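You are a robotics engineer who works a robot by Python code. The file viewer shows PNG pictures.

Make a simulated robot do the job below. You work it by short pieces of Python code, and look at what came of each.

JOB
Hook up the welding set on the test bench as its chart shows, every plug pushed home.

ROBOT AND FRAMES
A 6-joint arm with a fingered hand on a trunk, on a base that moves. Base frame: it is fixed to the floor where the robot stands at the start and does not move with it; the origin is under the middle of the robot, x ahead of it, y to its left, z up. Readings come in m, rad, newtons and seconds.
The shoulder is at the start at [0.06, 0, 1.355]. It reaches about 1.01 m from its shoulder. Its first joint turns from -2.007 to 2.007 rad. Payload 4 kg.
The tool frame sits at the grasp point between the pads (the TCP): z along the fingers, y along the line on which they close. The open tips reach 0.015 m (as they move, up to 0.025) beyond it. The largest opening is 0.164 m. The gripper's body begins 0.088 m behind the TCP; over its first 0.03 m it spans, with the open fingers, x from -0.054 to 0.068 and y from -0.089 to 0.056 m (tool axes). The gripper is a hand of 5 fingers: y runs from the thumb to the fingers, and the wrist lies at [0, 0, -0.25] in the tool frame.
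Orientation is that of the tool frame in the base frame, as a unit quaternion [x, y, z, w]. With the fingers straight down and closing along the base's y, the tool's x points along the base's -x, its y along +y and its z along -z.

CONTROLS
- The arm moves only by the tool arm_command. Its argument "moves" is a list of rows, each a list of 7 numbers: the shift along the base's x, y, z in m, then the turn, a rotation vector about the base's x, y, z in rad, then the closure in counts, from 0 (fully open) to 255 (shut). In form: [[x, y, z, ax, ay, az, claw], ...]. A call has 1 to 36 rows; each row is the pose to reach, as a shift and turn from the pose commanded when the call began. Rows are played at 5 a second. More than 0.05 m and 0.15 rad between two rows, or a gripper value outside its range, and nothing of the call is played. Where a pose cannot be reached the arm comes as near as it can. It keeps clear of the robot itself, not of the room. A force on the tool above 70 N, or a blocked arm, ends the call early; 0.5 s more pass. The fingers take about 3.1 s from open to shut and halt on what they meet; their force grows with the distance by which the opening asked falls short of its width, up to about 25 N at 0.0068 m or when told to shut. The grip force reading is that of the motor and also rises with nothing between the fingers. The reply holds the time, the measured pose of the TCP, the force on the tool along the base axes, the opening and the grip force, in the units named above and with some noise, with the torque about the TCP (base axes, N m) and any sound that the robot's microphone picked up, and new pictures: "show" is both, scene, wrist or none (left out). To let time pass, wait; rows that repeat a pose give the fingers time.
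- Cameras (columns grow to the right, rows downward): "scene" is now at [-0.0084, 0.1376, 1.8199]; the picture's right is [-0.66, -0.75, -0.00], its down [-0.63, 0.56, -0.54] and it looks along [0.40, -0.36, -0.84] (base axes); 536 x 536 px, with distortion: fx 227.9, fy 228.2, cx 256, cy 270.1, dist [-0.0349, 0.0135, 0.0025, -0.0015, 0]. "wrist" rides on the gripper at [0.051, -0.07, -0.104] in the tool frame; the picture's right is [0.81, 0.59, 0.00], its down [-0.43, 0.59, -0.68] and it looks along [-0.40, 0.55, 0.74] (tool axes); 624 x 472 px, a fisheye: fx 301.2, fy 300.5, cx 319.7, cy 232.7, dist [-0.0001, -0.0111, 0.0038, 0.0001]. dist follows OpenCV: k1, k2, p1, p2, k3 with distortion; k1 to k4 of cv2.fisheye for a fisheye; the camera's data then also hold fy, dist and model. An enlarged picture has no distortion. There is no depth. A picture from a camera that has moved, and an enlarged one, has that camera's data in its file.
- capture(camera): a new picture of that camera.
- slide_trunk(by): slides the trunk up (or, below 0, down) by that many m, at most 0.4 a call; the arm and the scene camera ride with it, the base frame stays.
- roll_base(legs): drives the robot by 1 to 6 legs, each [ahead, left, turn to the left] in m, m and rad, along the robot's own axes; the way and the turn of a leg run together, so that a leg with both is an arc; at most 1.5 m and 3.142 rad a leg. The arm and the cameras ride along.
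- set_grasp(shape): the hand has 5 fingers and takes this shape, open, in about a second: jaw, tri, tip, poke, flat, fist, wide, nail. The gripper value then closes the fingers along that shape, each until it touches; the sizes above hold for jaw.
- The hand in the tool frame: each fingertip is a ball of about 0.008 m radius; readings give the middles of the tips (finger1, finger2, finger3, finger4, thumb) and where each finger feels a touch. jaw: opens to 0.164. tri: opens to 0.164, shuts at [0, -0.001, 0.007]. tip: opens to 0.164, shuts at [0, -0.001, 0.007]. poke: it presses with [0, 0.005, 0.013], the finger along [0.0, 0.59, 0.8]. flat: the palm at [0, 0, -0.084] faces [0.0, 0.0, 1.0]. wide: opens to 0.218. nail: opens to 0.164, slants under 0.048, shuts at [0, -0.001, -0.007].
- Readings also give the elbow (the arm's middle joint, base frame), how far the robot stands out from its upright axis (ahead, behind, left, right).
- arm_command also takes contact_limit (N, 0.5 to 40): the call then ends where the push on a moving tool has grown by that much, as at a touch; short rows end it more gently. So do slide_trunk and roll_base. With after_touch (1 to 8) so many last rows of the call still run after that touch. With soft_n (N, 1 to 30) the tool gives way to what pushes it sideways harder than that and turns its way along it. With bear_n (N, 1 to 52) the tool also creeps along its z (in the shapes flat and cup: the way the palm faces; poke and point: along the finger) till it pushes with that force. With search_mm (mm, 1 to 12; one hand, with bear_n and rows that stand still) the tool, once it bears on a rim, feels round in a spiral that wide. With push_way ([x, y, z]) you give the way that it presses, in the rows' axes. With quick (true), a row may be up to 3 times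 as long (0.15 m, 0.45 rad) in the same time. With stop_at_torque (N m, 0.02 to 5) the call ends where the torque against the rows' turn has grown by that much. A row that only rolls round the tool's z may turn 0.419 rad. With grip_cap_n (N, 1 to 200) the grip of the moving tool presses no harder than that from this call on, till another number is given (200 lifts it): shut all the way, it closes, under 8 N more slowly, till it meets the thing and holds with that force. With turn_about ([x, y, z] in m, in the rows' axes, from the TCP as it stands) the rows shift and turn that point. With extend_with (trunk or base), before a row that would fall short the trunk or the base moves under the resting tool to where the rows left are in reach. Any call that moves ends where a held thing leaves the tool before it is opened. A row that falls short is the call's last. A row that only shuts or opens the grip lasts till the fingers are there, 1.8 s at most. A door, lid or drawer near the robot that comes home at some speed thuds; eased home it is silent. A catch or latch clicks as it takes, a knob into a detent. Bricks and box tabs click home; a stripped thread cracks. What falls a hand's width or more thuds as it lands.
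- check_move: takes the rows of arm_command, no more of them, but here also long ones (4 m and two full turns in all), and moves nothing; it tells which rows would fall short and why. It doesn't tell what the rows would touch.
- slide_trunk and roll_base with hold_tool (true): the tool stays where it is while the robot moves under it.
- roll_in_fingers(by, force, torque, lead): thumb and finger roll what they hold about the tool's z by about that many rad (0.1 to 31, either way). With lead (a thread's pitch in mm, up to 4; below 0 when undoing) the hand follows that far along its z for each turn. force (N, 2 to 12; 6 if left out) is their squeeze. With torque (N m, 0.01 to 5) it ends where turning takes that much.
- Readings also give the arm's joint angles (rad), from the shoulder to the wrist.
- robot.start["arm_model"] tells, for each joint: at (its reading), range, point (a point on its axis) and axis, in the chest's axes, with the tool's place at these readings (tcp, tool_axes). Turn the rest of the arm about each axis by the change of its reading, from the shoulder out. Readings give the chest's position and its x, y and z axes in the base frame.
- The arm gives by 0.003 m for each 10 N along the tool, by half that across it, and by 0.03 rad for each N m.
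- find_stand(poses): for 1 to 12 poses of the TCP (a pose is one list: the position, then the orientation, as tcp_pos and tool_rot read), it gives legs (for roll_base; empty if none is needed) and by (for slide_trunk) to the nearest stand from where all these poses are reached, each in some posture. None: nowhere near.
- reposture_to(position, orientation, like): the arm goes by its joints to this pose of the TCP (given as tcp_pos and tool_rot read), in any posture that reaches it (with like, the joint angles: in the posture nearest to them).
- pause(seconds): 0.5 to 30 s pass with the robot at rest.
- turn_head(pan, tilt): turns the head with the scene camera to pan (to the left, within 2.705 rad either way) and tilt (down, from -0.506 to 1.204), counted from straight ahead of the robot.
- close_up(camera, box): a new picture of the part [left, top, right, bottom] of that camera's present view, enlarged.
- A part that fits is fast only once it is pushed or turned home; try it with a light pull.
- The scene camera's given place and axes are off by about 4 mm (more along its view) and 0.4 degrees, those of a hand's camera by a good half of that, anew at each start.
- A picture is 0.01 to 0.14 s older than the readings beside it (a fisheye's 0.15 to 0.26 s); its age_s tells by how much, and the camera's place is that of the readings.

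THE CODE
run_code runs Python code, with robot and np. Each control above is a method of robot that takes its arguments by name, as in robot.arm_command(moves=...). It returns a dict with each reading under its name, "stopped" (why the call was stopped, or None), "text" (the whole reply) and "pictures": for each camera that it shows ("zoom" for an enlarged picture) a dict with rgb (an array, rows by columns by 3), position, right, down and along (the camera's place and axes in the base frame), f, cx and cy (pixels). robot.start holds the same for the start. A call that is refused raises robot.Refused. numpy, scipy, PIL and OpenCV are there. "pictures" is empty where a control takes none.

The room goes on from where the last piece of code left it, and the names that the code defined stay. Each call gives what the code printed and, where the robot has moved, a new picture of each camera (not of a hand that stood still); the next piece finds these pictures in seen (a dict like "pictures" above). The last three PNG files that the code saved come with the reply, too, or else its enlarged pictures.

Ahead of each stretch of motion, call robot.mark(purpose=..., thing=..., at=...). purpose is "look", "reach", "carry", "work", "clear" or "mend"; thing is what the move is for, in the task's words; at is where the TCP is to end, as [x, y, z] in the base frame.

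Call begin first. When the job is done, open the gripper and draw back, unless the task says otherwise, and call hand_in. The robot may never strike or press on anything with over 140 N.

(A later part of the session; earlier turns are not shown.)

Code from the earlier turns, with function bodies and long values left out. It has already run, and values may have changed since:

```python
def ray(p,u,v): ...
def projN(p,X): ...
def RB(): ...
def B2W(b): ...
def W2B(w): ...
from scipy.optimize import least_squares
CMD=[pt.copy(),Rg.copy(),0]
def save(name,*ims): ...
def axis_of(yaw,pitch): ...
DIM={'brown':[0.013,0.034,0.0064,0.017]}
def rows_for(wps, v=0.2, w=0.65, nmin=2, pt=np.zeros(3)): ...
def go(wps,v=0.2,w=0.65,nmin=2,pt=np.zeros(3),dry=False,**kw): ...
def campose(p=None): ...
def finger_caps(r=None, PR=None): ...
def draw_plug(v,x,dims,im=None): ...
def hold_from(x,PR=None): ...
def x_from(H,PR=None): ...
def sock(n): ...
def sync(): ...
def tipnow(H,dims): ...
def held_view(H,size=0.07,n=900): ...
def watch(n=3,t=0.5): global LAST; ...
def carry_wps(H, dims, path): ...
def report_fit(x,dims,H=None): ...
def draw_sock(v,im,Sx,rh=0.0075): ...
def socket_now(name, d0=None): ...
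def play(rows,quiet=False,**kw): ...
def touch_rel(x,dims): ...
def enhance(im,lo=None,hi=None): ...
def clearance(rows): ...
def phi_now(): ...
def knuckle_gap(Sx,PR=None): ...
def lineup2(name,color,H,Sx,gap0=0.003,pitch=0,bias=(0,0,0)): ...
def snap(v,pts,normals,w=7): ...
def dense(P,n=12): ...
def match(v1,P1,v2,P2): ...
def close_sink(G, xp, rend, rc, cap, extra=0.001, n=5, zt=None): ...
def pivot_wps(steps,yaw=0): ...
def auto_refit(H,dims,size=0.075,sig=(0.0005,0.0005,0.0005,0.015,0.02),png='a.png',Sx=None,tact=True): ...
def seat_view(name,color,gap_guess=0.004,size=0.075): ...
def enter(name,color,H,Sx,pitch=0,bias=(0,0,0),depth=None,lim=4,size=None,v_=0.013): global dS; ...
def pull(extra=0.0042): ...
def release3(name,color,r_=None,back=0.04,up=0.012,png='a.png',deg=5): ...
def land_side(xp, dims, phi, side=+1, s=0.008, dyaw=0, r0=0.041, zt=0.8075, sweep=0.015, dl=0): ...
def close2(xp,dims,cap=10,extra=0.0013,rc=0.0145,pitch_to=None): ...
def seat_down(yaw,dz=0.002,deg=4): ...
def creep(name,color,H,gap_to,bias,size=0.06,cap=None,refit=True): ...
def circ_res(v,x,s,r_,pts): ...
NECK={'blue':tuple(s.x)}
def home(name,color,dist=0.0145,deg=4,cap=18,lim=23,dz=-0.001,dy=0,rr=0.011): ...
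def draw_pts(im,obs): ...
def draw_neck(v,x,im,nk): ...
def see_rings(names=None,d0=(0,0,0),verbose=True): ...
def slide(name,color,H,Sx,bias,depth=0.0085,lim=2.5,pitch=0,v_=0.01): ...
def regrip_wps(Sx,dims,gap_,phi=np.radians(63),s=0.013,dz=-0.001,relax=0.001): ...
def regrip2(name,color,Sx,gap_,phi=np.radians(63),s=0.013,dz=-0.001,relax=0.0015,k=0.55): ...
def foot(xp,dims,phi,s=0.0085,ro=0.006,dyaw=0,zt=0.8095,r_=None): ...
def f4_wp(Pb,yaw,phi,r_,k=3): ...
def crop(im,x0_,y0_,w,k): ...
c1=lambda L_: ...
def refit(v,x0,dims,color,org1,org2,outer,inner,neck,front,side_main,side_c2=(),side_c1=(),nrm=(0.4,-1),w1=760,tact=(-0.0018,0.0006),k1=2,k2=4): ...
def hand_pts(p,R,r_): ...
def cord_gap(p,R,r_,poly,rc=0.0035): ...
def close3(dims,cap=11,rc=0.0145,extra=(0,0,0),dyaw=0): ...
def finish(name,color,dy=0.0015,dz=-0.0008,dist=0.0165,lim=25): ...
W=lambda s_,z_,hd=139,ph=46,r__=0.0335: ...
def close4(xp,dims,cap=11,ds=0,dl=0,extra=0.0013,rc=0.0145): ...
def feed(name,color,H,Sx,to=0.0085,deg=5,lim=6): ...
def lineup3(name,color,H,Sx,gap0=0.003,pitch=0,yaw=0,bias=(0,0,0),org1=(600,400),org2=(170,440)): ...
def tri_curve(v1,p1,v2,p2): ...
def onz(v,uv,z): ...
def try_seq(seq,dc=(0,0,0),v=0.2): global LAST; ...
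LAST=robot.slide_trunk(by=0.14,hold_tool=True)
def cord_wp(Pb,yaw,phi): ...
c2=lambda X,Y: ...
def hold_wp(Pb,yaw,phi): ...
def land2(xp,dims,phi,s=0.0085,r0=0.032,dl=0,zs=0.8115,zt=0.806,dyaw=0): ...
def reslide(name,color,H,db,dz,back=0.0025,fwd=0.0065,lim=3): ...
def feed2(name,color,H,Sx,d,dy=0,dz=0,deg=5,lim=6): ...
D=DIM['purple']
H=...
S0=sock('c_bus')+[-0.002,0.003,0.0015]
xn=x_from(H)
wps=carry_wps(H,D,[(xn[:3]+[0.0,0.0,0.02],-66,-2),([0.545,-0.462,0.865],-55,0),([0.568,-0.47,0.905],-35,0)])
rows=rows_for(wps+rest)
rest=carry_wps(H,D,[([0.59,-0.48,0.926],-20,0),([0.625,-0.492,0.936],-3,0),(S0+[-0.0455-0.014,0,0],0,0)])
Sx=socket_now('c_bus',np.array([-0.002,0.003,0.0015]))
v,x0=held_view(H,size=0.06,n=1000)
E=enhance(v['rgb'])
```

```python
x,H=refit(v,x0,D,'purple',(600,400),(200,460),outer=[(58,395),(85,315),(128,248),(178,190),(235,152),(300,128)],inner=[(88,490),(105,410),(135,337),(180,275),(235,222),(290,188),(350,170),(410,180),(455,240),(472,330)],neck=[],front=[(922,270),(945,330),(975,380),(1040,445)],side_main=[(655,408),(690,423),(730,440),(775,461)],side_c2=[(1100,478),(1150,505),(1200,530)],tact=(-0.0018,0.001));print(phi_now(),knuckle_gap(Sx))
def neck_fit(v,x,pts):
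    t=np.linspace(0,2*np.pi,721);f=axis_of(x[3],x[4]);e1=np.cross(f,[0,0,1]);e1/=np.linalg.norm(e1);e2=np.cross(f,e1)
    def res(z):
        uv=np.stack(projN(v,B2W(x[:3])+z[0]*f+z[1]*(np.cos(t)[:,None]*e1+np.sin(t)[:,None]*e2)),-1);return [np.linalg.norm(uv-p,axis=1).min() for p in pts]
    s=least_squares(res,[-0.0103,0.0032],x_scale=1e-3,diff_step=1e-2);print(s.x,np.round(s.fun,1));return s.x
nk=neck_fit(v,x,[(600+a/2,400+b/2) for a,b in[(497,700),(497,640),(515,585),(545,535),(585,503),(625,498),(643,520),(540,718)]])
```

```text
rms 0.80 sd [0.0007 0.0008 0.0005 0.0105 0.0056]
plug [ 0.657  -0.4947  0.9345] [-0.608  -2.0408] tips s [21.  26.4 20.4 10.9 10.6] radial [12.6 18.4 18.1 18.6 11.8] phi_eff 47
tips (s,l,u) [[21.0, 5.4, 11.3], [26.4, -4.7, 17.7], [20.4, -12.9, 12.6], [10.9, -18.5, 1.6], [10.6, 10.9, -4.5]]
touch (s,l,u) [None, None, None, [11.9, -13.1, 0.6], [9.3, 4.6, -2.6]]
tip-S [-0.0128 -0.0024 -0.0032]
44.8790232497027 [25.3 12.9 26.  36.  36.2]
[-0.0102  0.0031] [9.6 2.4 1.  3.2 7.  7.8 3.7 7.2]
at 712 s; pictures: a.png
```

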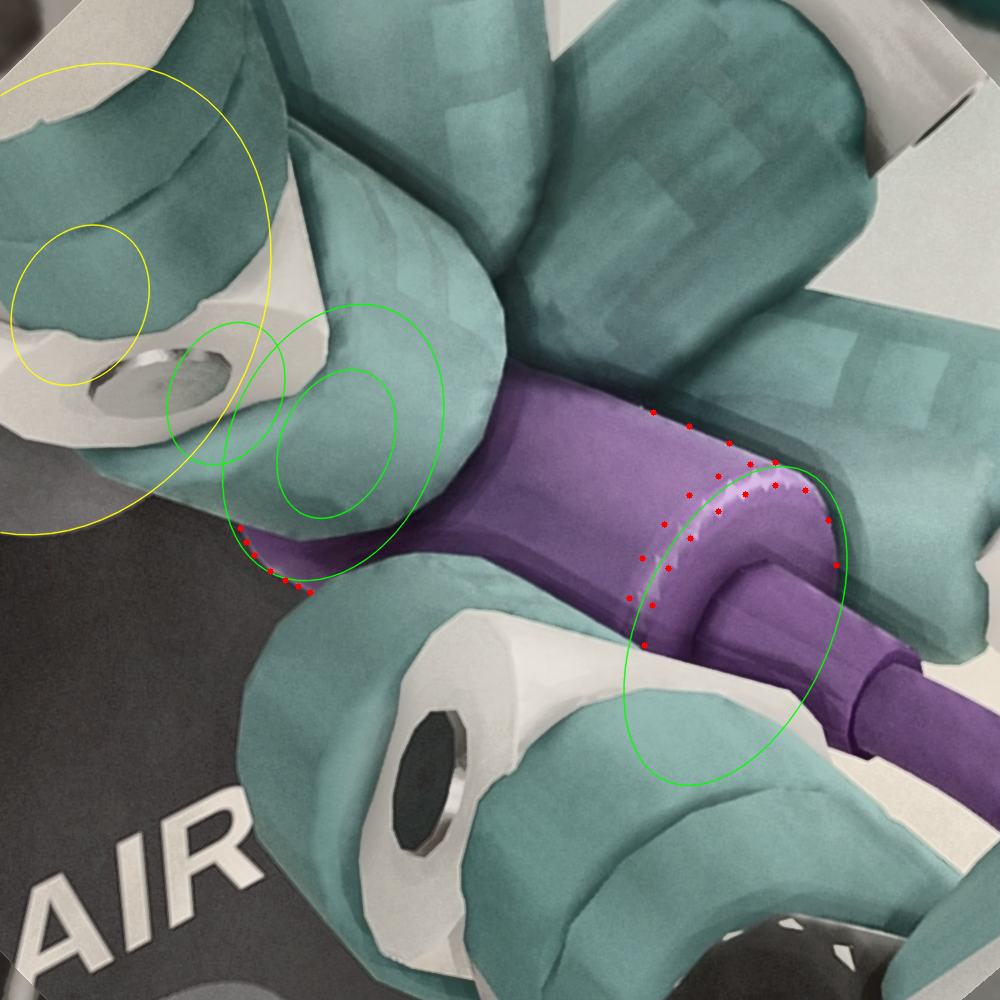

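```python
def fit_free(v,x0,dims,outer,inner,neck,front,side,tact=(-0.0018,0.003),pri=dict(c=(0.0012,0.0004),cs=(0.0012,0.0004),ns=(-0.0103,0.001),nr=(0.0033,0.0005))):
    R_,L=dims[:2];t=np.linspace(0,2*np.pi,721);P_,Rr=campose();T_=np.array(LAST['fingertips']);mid=P_+Rr@(0.5*(T_[3]+T_[4]));ax=Rr@(T_[4]-T_[3]);ax/=np.linalg.norm(ax)
    def res(z):
        x=z[:5];c,cs,ns,nr=z[5:];f=axis_of(x[3],x[4]);C=B2W(x[:3]);e1=np.cross(f,[0,0,1]);e1/=np.linalg.norm(e1);e2=np.cross(f,e1);sc=v['f']/np.linalg.norm(C-v['position']);out=[]
        for pts,s_,r_,sg in((outer,cs,R_,0.00025),(inner,0,R_-c,0.00015),(neck,ns,nr,0.00012),(front,L-cs,R_,0.00012)):
            uv=np.stack(projN(v,C+s_*f+r_*(np.cos(t)[:,None]*e1+np.sin(t)[:,None]*e2)),-1)
            for p in pts:
                j=min(np.argmin(np.linalg.norm(uv-p,axis=1)),719);d=uv[j+1]-uv[j];out.append((d[0]*(p[1]-uv[j,1])-d[1]*(p[0]-uv[j,0]))/(np.linalg.norm(d)+1e-12)/sc/sg)
        for p in side:
            o,d=ray(v,*p);n=np.cross(d,f);out.append((abs((C-o)@n)/np.linalg.norm(n)-R_)/0.0001)
        d=mid-C;d=d-f*(d@f);out.append((d@ax-tact[0])/tact[1])
        return np.r_[out,[(z[5+i]-pri[k][0])/pri[k][1] for i,k in enumerate(('c','cs','ns','nr'))]]
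    s=least_squares(res,np.r_[x0,[pri[k][0] for k in('c','cs','ns','nr')]],x_scale=[1e-3]*3+[.03,.03]+[3e-4]*4,loss='soft_l1');cov=np.linalg.inv(s.jac.T@s.jac)
    print('rms %.2f'%np.sqrt(np.mean(s.fun**2)),'sd',np.sqrt(np.diag(cov)).round(4),'shape',(1000*s.x[5:]).round(2));x=s.x[:5];report_fit(x,dims);print('tip-S',x[:3]+(dims[1]+dims[3])*W2B(axis_of(*x[3:]))-Sx);return x,s.x[5:]
c1=lambda L_,o=(600,400):[(o[0]+p[0]/2,o[1]+p[1]/2) for p in L_];c2f=lambda L_,o=(200,460):[(o[0]+(p[0]-760)/4,o[1]+p[1]/4) for p in L_]
outer=c1([(58,395),(85,315),(128,248),(178,190),(235,152),(300,128)]);inner=c1([(88,490),(105,410),(135,337),(180,275),(235,222),(290,188),(350,170),(410,180),(455,240),(472,330)])
neck=c1([(497,700),(497,640),(515,585),(545,535),(585,503),(625,498),(643,520)]);front=c2f([(922,270),(945,330),(975,380),(1040,445)])
side=c1([(100,22),(180,58),(260,93),(340,128)])+c2f([(1100,478),(1150,505),(1200,530)])
xa,sh=fit_free(v,x,D,outer,inner,neck,front,side);touch_rel(xa,D)
xb,sh=fit_free(v,x,D,outer,inner,neck,front,side,tact=(-0.0016,0.0003));touch_rel(xb,D)
save('a.png',draw_neck(v,xa,draw_plug(v,xa,D,E),tuple(sh[2:])))
```

```text
rms 0.63 sd [0.0005 0.0006 0.0004 0.0109 0.0088 0.0001 0.0002 0.0001 0.0001] shape [  0.73   1.4  -10.11   3.2 ]
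plug [ 0.6569 -0.4943  0.9344] [-0.5221 -0.956 ] tips s [21.4 26.9 20.8 11.1 10.7] radial [12.1 18.1 18.2 19.  11.4] phi_eff 46
tip-S [-0.0129 -0.002  -0.0025]
tips (s,l,u) [[21.4, 5.0, 11.1], [26.9, -5.1, 17.4], [20.8, -13.4, 12.4], [11.1, -18.9, 1.5], [10.7, 10.5, -4.6]]
touch (s,l,u) [None, None, None, [12.1, -13.5, 0.5], [9.5, 4.2, -2.7]]
rms 1.13 sd [0.0005 0.0006 0.0004 0.0108 0.0087 0.0001 0.0002 0.0001 0.0001] shape [  0.67   1.43 -10.13   3.19]
plug [ 0.6574 -0.4951  0.9339] [-0.0086 -0.7669] tips s [20.9 26.3 20.2 10.3 10.2] radial [12.7 18.4 18.1 18.4 11.8] phi_eff 46
tip-S [-0.0124 -0.0023 -0.0029]
tips (s,l,u) [[20.9, 5.5, 11.5], [26.3, -4.6, 17.8], [20.2, -12.8, 12.8], [10.3, -18.3, 2.0], [10.2, 11.1, -4.1]]
touch (s,l,u) [None, None, None, [11.4, -12.9, 1.0], [8.9, 4.9, -2.2]]
at 712 s; pictures: a.png
```

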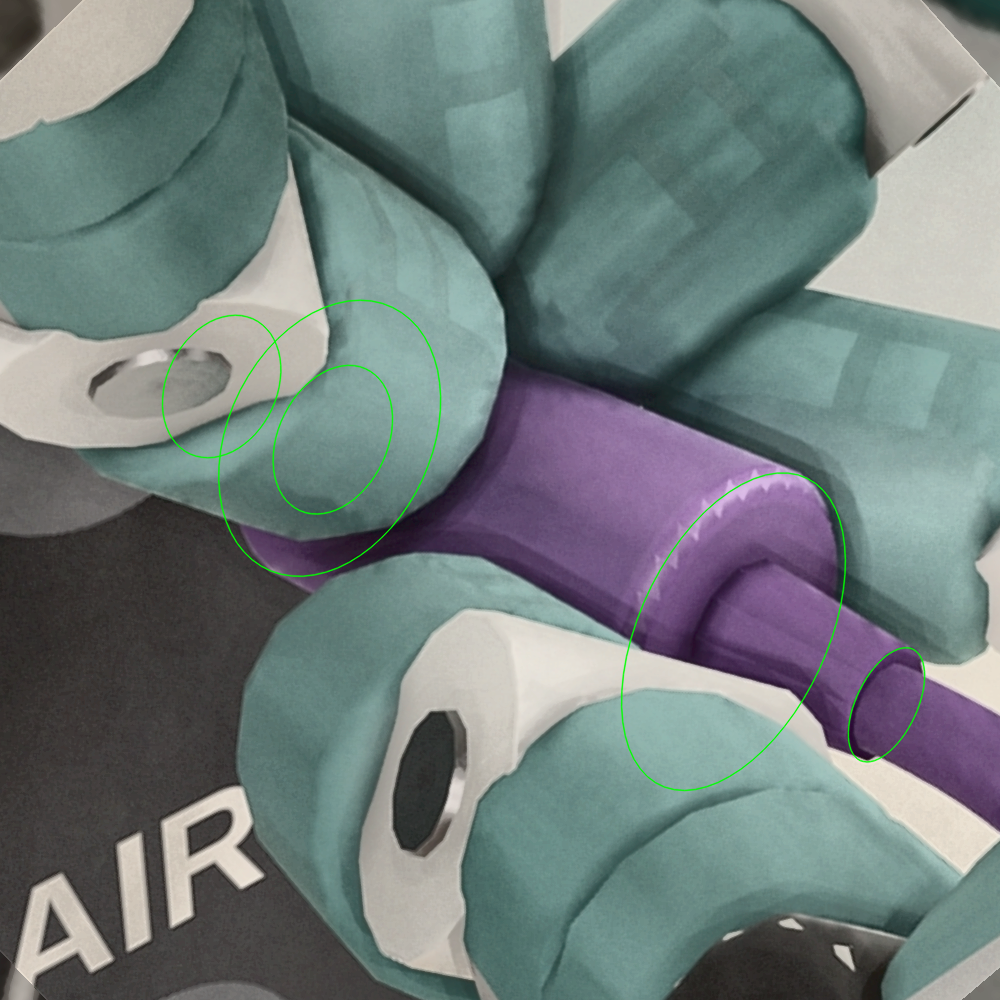

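```python
for c_ in ('purple','orange','yellow','grey'):NECK[c_]=(-0.0101,0.0032)
PRI=dict(c=(0.00075,0.0001),cs=(0.0014,0.0002),ns=(-0.0101,0.0001),nr=(0.0032,0.0001))
x=0.5*(xa+xb);H=hold_from(x)
Sx,v,x0=lineup3('c_bus','purple',H,Sx,gap0=0.003,pitch=6.5,yaw=0,org2=(200,460))
```

```text
w 0.0259 ff 7.4 F [-0.3, 1.22, -0.54] r [ 8.8  8.8  9.6 19.9 23.3] z [3.2 3.2 2.7 4.6 6.1] ang4 181 touch [0, 0, 0, 1, 1]
rings shift [-0.0024  0.004   0.0017] {'c_air': (57, 0.16), 'c_crash': (72, 0.13)}
own ring [-0.0025  0.0041  0.0018] [(24, 0.04)]
e [-0.0041  0.0012  0.0007] [18.1 11.  18.8 25.6 27. ] 52.47230414108789
at 714 s; pictures: scene, wrist, b.png, c.png
```

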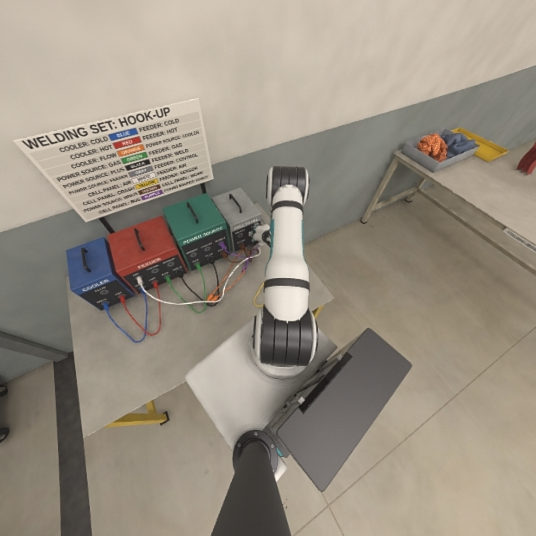

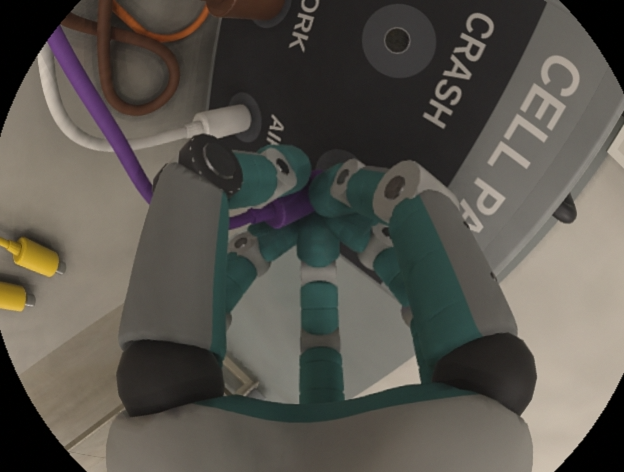

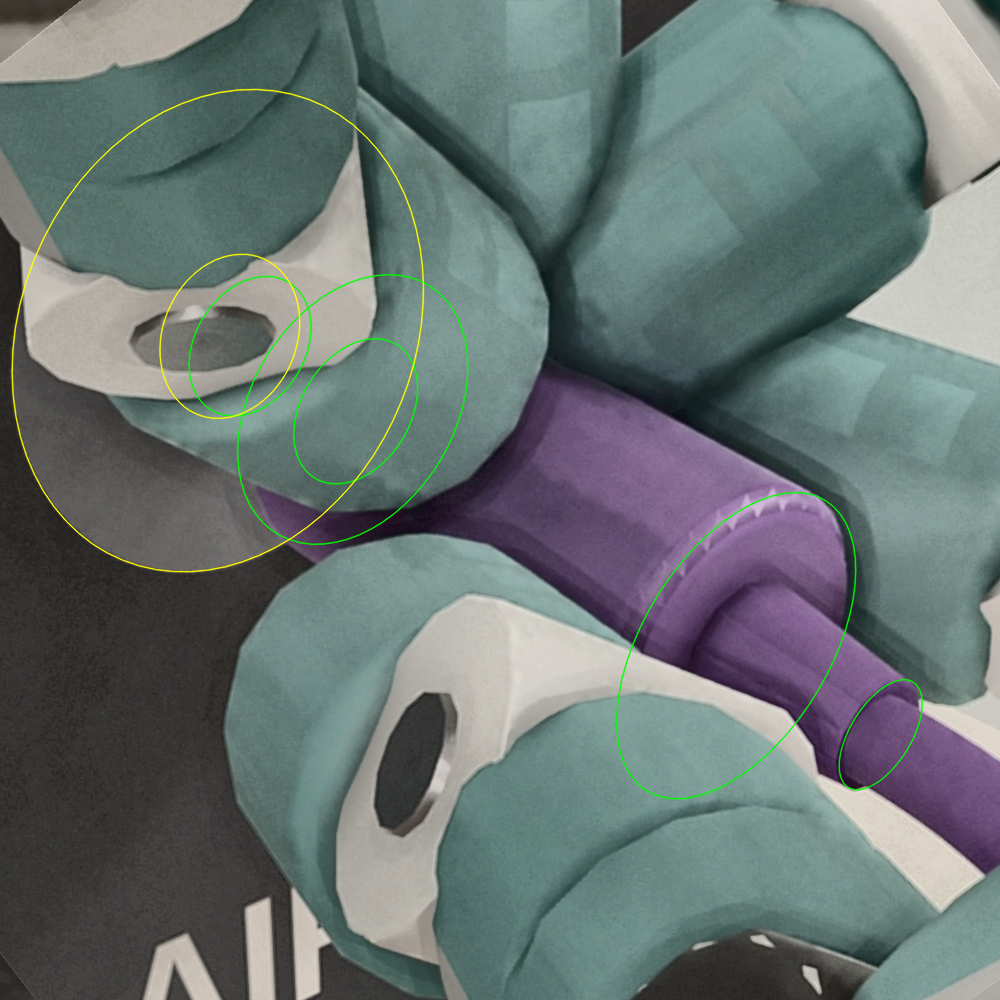

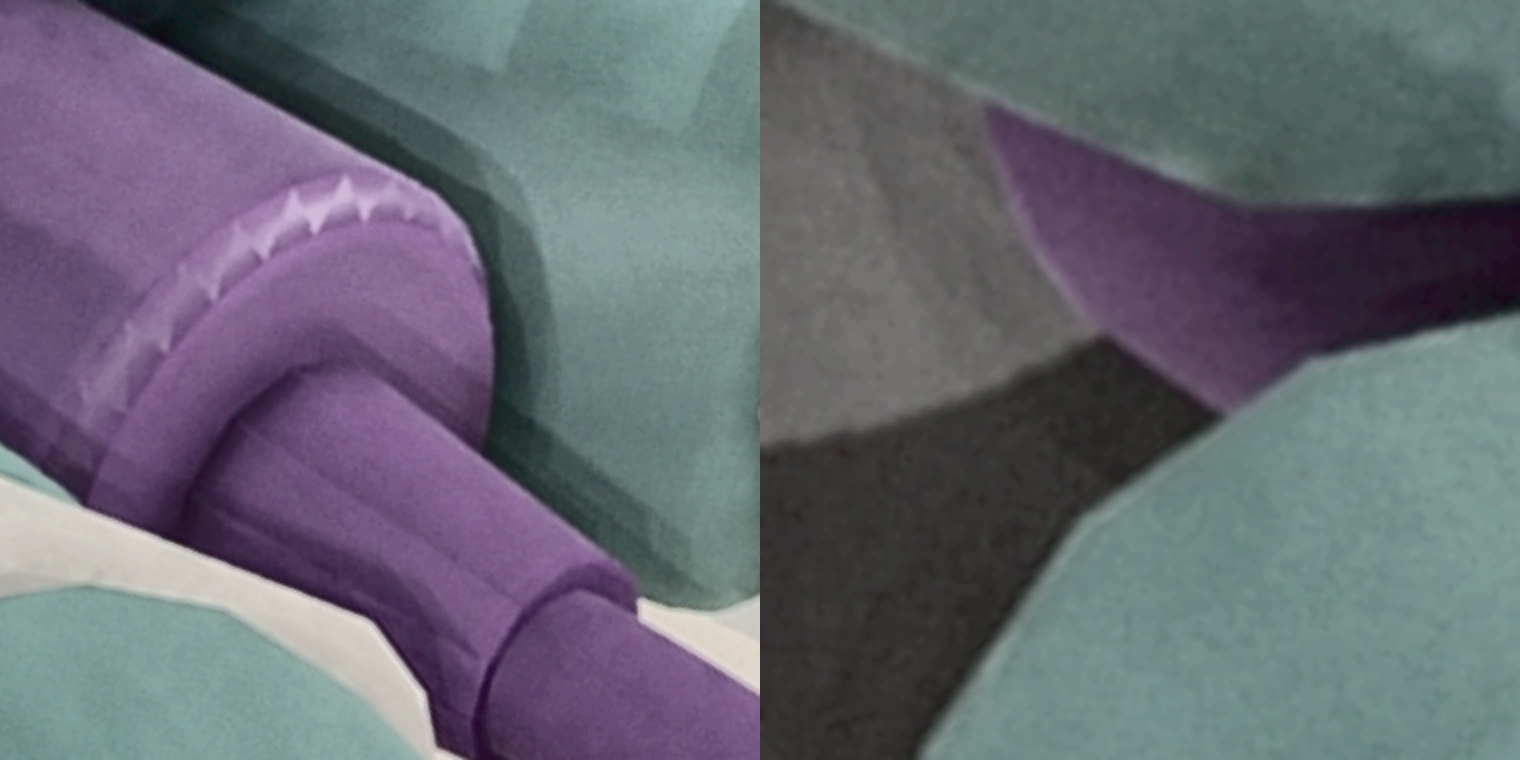

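```python
def slide2(name,color,H,Sx,bias=(0,0,0),depth=0.006,lim=3,pitch=0,v_=0.01,cap=None):
    dims=DIM[color];e=np.mean([tipnow(H,dims) for i in range(2)],0)-Sx-np.array(bias);sync();p0=CMD[0].copy();c=-e*[0,1,1]
    cap=cap or max(4.5,min(11,LAST['finger_force']+0.2))
    r=go([(p0+B2W(c+[max(0.0005,-e[0]-0.002),0,0]),CMD[1],CMD[2]),(p0+B2W(c+[depth-e[0],0,depth*np.tan(np.radians(pitch))*0.7]),CMD[1],CMD[2])],v=v_,contact_limit=lim,quiet=True,grip_cap_n=cap)
    print('e',e,'F',W2B(r['wrist_force']))
    if r['stopped']:sync()
    watch(1);Sx=socket_now(name);v,x0=held_view(H,size=0.06,n=1000);print('tip-S if unmoved in hand',tipnow(H,dims)-Sx,'finger gaps',knuckle_gap(Sx))
    E=enhance(v['rgb']);im=draw_neck(v,x0,draw_plug(v,x0,dims,E),NECK[color])
    save('a.png',draw_sock(v,im,Sx,dims[2]+0.0008));save('b.png',crop(E,600,400,380,2),crop(E,200,460,190,4));return Sx,v,x0
Sx,v,x0=slide2('c_bus','purple',H,Sx,depth=0.0055,pitch=6.5)
```

```text
STOPPED stopped in row 6: the force on the tool changed by as much as was asked; the commanded pose now lies on the row's line, as far along as the tool got
e [-0.0041  0.0012  0.0007] F [-0.5525  0.1863 -0.4   ]
w 0.0254 ff 3.4 F [-0.29, 0.85, -0.82] r [10.4 10.   9.6 19.7 24.2] z [3.8 3.3 2.7 3.8 5.9] ang4 186 touch [0, 0, 0, 1, 1]
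rings shift [-0.0038  0.0034  0.0024] {'c_air': (58, 0.37), 'c_crash': (72, 0.12)}
own ring [-0.0039  0.0035  0.0023] [(25, 0.04)]
tip-S if unmoved in hand [ 0.0002 -0.0014 -0.0002] finger gaps [13.1  6.  14.6 22.7 23.4]
at 717 s; pictures: scene, wrist, a.png, b.png
```

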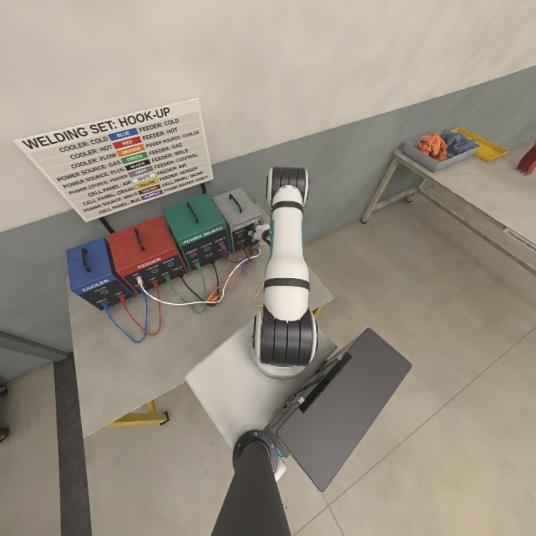

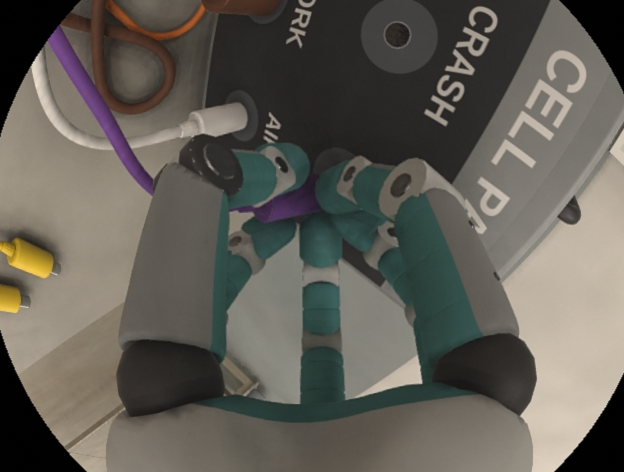

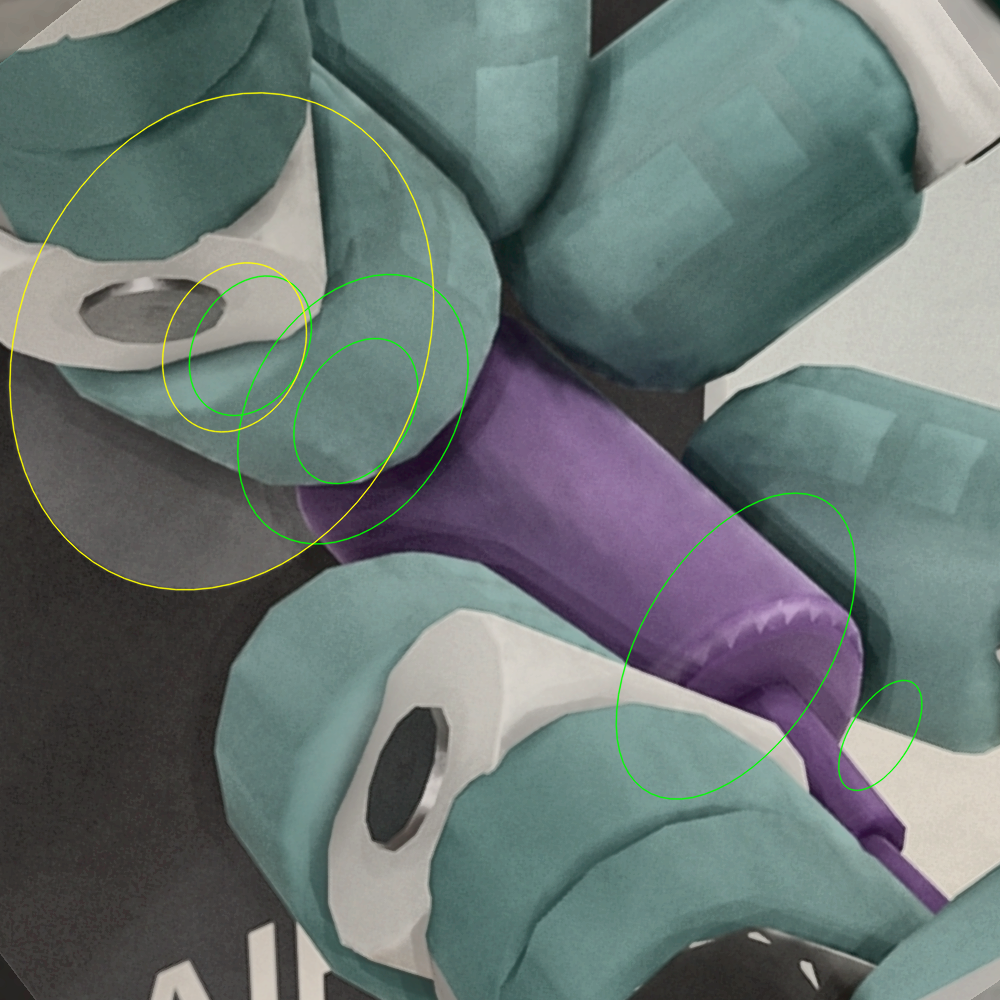

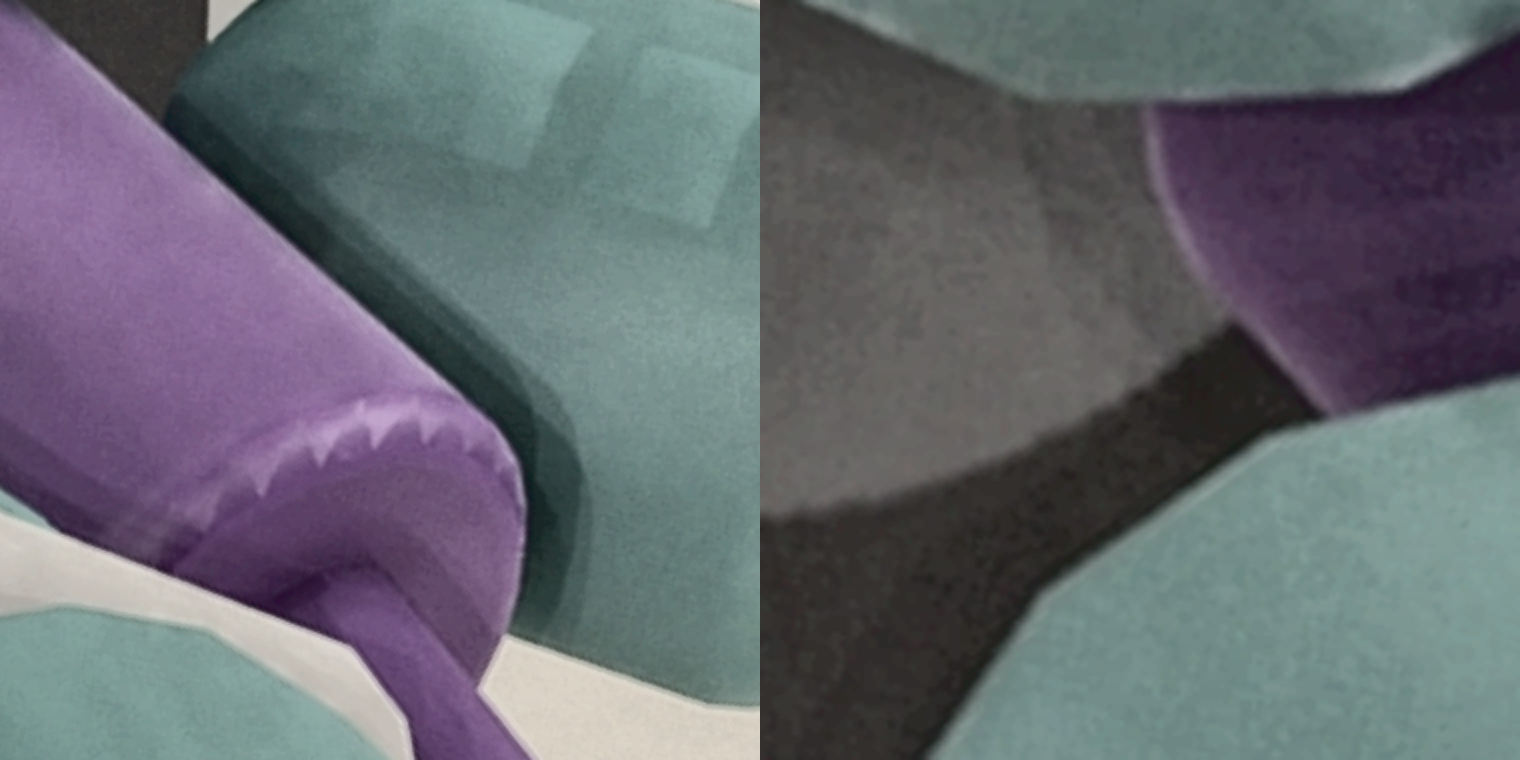

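```python
outer=c1([(130,520),(190,475),(250,440),(320,408),(390,392)]);inner=c1([(178,570),(240,510),(320,468),(380,448),(440,448),(490,470),(522,540),(510,630)])
neck=[(905,848),(903,828),(885,833),(868,842)];front=c2f([(1148,115),(1152,170),(1185,250),(1230,305)])
side=c1([(60,35),(160,128),(260,220),(360,310),(440,382)])+c2f([(1275,352),(1320,405)])
x00=x0+np.array([0,0,-0.007,0,np.radians(14)])
xa,sh=fit_free(v,x00,D,outer,inner,neck,front,side,tact=(-0.003,0.002),pri=PRI);touch_rel(xa,D)
save('a.png',draw_sock(v,draw_neck(v,xa,draw_plug(v,xa,D,enhance(v['rgb'])),NECK['purple']),Sx,D[2]+0.0008))
```

```text
rms 0.79 sd [0.0005 0.0006 0.0004 0.0109 0.0098 0.0001 0.0001 0.     0.0002] shape [  0.76   1.45 -10.18   3.09]
plug [ 0.6655 -0.4933  0.9272] [-6.5567 14.7773] tips s [26.1 34.1 27.3 16.9 11.5] radial [13.7 18.2 18.2 18.6 10.5] phi_eff 38
tip-S [-0.0039 -0.0042  0.0015]
tips (s,l,u) [[26.1, 7.0, 11.8], [34.1, -3.2, 17.9], [27.3, -12.9, 12.8], [16.9, -18.4, 2.9], [11.5, 10.3, -2.0]]
touch (s,l,u) [None, None, None, [16.5, -13.3, 1.3], [12.6, 4.7, -1.4]]
at 717 s; pictures: a.png
```

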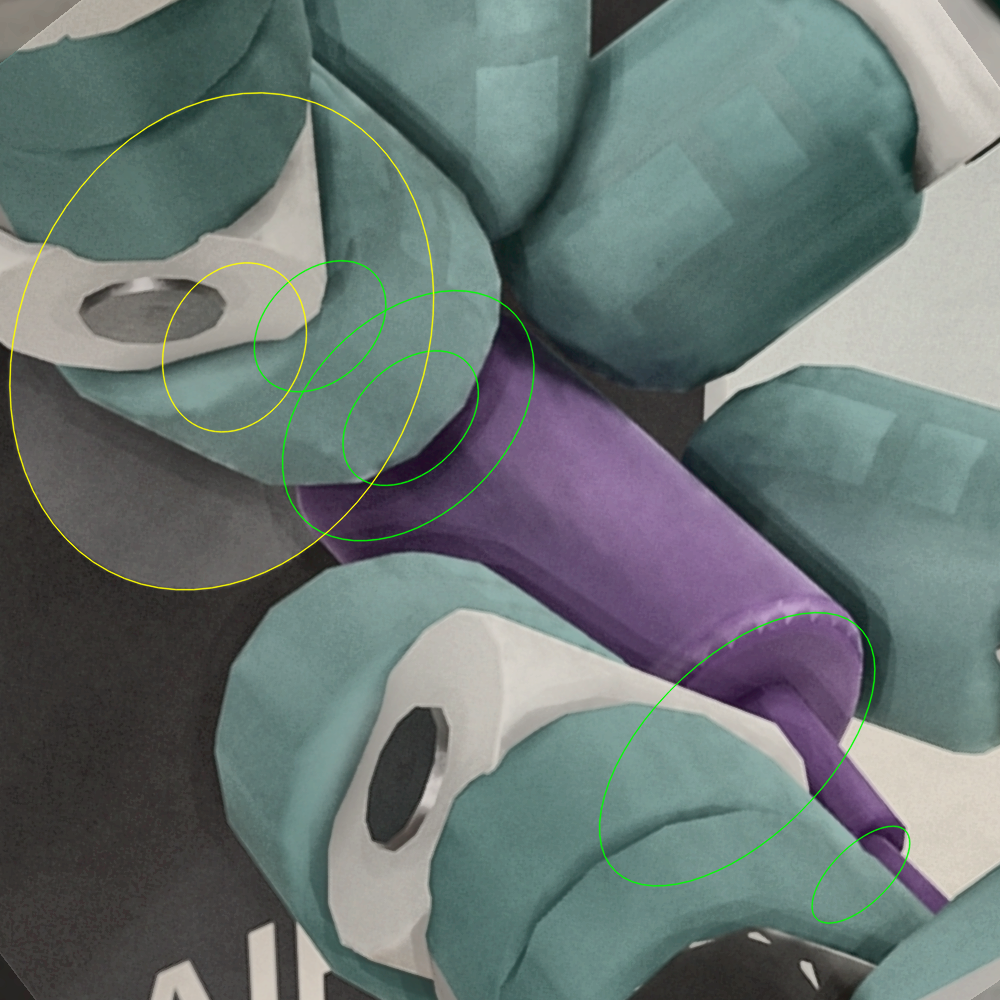

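```python
H=hold_from(xa);sync()
r=play([np.r_[B2W([-0.0005,0.002,0]),0,0,0,CMD[2]],np.r_[B2W([-0.0005,0.0035,0]),0,0,0,CMD[2]]],grip_cap_n=11,quiet=True);watch(1)
Sx=socket_now('c_bus');v,x0=held_view(H,size=0.06,n=1000);print('tip-S if unmoved in hand',tipnow(H,D)-Sx,'finger gaps',knuckle_gap(Sx))
E=enhance(v['rgb']);save('a.png',draw_sock(v,draw_neck(v,x0,draw_plug(v,x0,D,E),NECK['purple']),Sx,D[2]+0.0008));save('b.png',crop(E,600,400,380,2),crop(E,200,460,190,4))
```

```text
w 0.0264 ff 7.6 F [-0.22, 0.77, -0.47] r [ 8.  10.   8.6 20.4 24.1] z [2.2 4.5 2.5 4.8 4.9] ang4 186 touch [0, 0, 0, 1, 1]
rings shift [-0.0025  0.0043  0.0024] {'c_air': (57, 0.32), 'c_crash': (72, 0.13)}
own ring [-0.0026  0.0043  0.0021] [(22, 0.03)]
tip-S if unmoved in hand [-0.0045 -0.0012  0.001 ] finger gaps [16.   5.7 15.9 22.9 24.8]
at 719 s; pictures: scene, wrist, a.png, b.png
```

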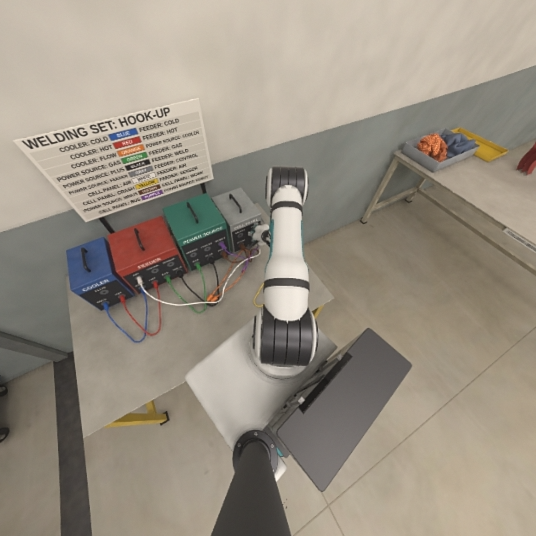

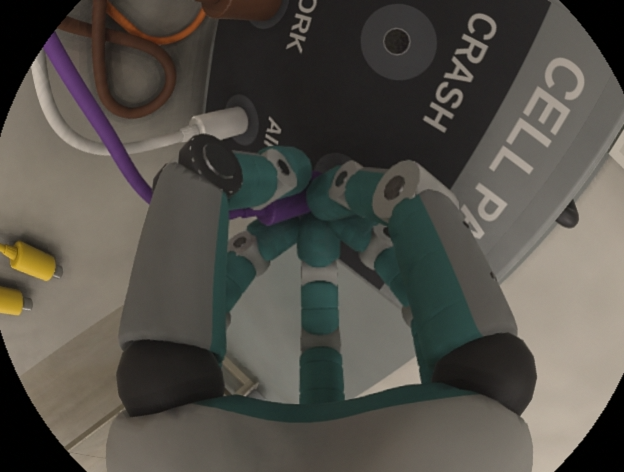

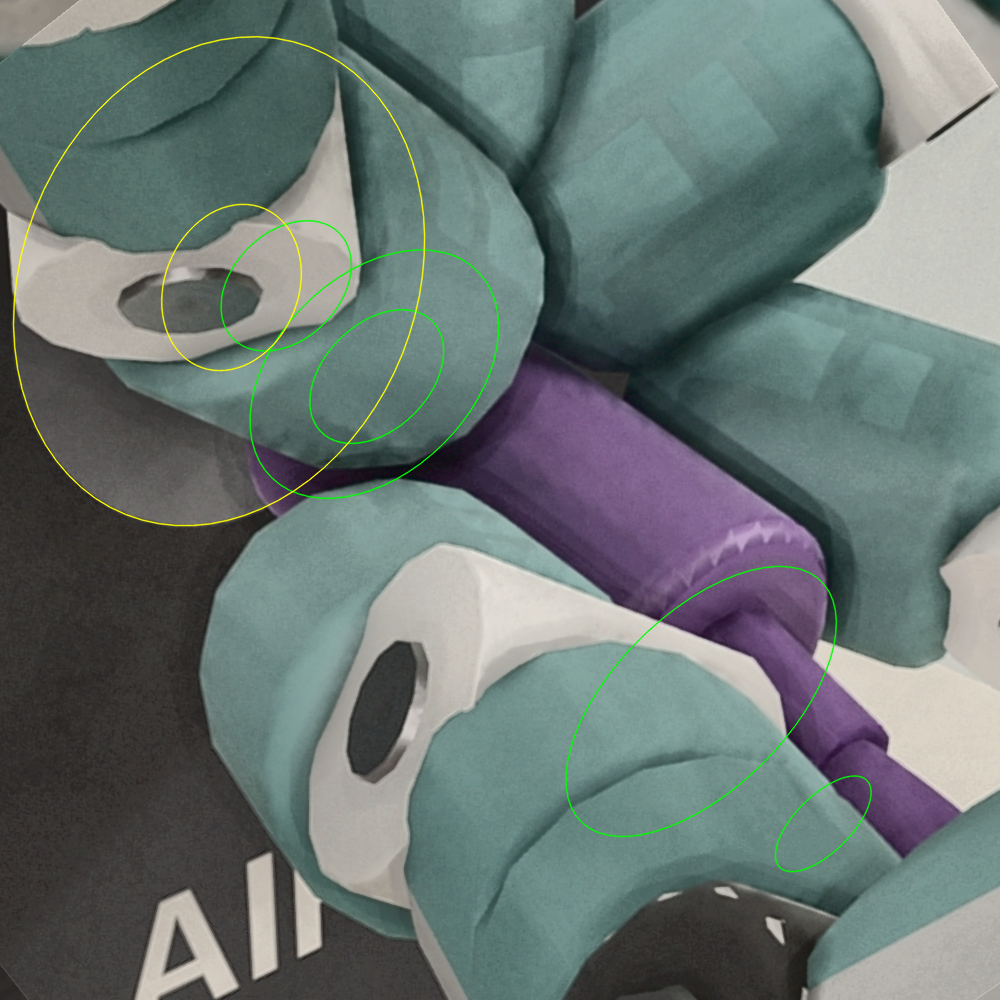

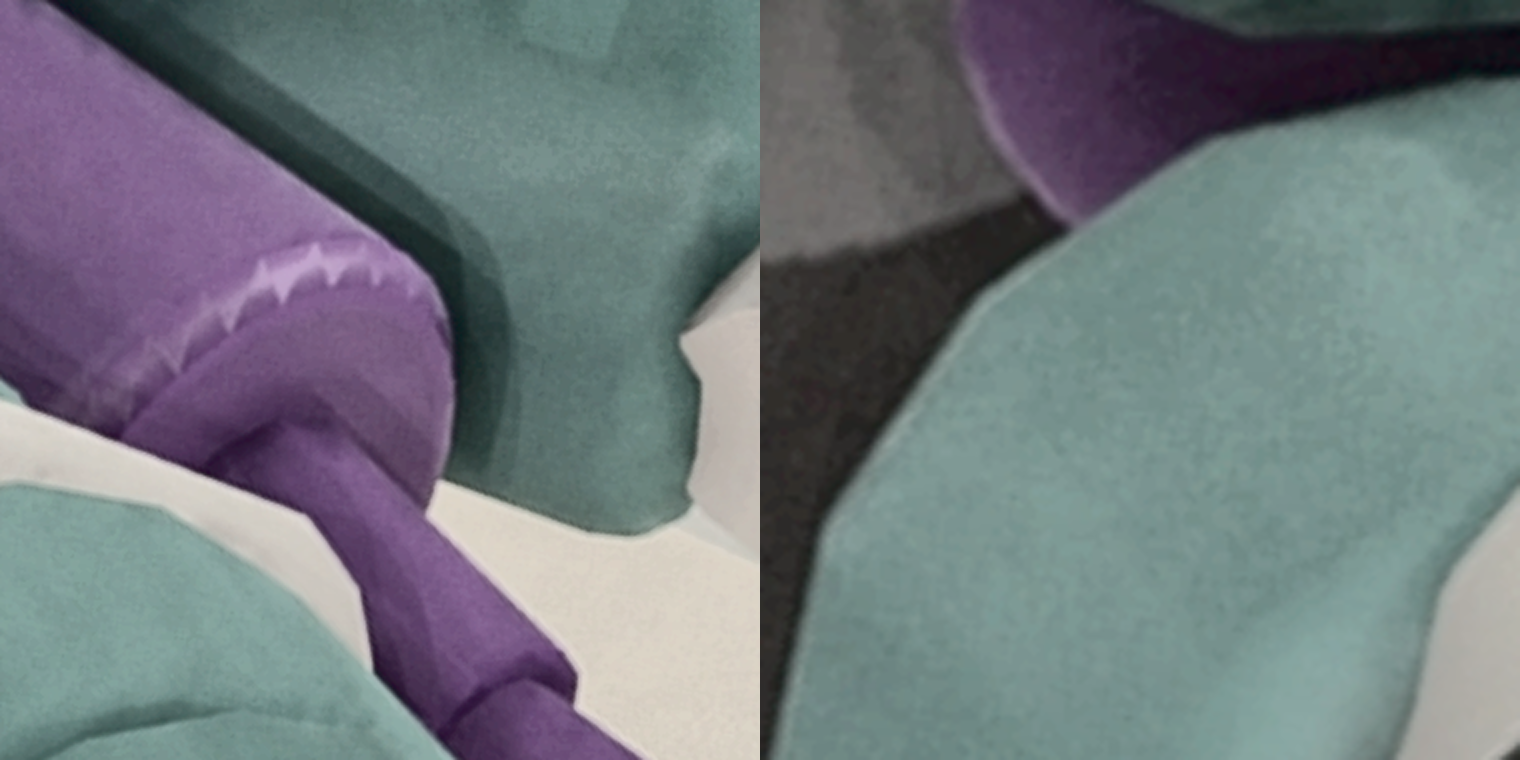

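```python
outer=c1([(75,385),(135,335),(200,288),(265,255),(335,235)]);inner=c1([(125,435),(180,372),(240,325),(310,292),(370,285),(420,298),(450,370),(445,460)])
neck=c1([(440,730),(470,690),(510,665),(545,655),(570,668),(576,700)]);front=c2f([(953,15),(963,70),(990,135),(1030,190)])
side=c1([(60,18),(140,74),(220,128),(300,182),(375,233)])+c2f([(1060,222)])
xa,sh=fit_free(v,x0+np.array([0,0,0.003,0,np.radians(-5)]),D,outer,inner,neck,front,side,tact=(-0.0035,0.001),pri=PRI);touch_rel(xa,D)
save('a.png',draw_sock(v,draw_neck(v,xa,draw_plug(v,xa,D,enhance(v['rgb'])),NECK['purple']),Sx,D[2]+0.0008))
P_,R_=campose();print(W2B(np.array([P_+R_@c_[k] for c_ in finger_caps()[3:6] for k in (0,1)]))-Sx,phi_now())
```

```text
rms 0.58 sd [0.0005 0.0005 0.0003 0.0095 0.0084 0.0001 0.0001 0.0001 0.0001] shape [ 0.77  1.34 -9.96  3.13]
plug [ 0.6672 -0.4918  0.9271] [-1.8752 11.2675] tips s [22.5 32.1 23.3 14.1 10.5] radial [14.1 18.8 18.1 18.1 11.4] phi_eff 41
tip-S [-0.0025  0.0001 -0.0011]
tips (s,l,u) [[22.5, 4.9, 13.3], [32.1, -2.3, 18.7], [23.3, -11.7, 13.8], [14.1, -17.9, 2.8], [10.5, 11.4, -1.0]]
touch (s,l,u) [None, None, None, [15.2, -13.2, 0.5], [12.3, 5.2, -1.8]]
[[-0.0718 -0.0002  0.1   ]
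 [-0.0228 -0.0027  0.0726]
 [-0.0228 -0.0027  0.0726]
 [-0.0177 -0.0018  0.0319]
 [-0.0177 -0.0018  0.0319]
 [-0.0194 -0.0016  0.0146]] 52.5139144627557
at 719 s; pictures: a.png
```

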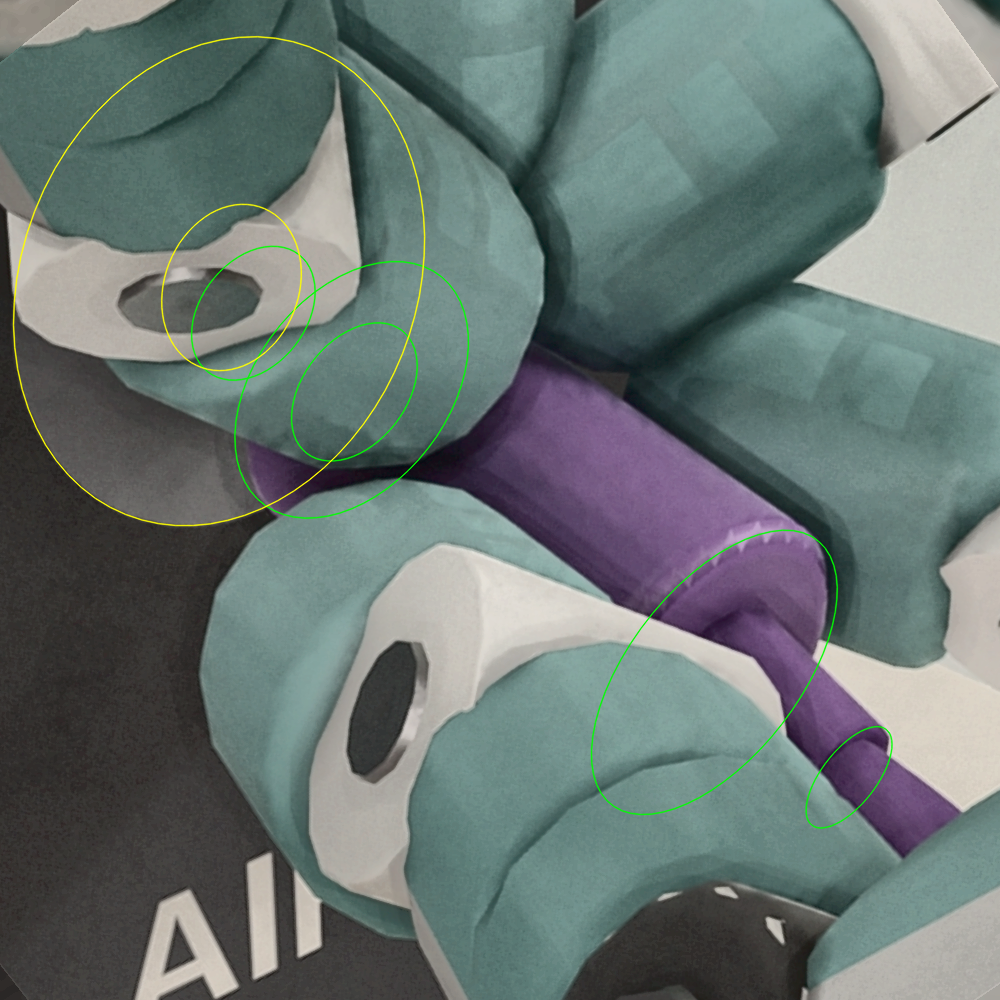

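```python
H=hold_from(xa)
def slide3(name,color,H,d,lim=3,v_=0.01,pre=0.3):
    dims=DIM[color];sync();p0=CMD[0].copy();d=np.array(d,float)
    r=go([(p0+B2W([d[0]*pre*0.5,d[1],d[2]*0.8]),CMD[1],CMD[2]),(p0+B2W(d),CMD[1],CMD[2])],v=v_,contact_limit=lim,quiet=True);print('F',W2B(r['wrist_force']))
    if r['stopped']:sync()
    return peek(name,color,H)
def peek(name,color,H):
    dims=DIM[color];watch(1);Sx=socket_now(name);v,x0=held_view(H,size=0.06,n=1000);print('tip-S if unmoved in hand',tipnow(H,dims)-Sx,'finger gaps',knuckle_gap(Sx),'phi %.1f'%phi_now())
    E=enhance(v['rgb']);im=draw_neck(v,x0,draw_plug(v,x0,dims,E),NECK[color])
    save('a.png',draw_sock(v,im,Sx,dims[2]+0.0008));save('b.png',crop(E,600,400,380,2),crop(E,200,440,190,4));return Sx,v,x0
Sx,v,x0=slide3('c_bus','purple',H,[0.0062,0,0.0014])
```

```text
STOPPED stopped in row 5: the force on the tool changed by as much as was asked; the commanded pose now lies on the row's line, as far along as the tool got
F [-1.9507  0.4948  0.8   ]
w 0.0249 ff 0.0 F [-0.62, 0.58, 0.38] r [ 5.4  8.3  7.9 14.6 16.8] z [-0.6  3.1  2.1  2.9  2.3] ang4 199 touch []
rings shift [-0.0029  0.0037  0.002 ] {'c_air': (57, 0.25), 'c_crash': (72, 0.1)}
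own ring [-0.0029  0.004   0.0019] [(18, 0.02)]
tip-S if unmoved in hand [ 0.0012 -0.0006 -0.    ] finger gaps [15.3  3.9 12.6 19.2 19.8] phi 52.5
at 721 s; pictures: scene, wrist, a.png, b.png
```

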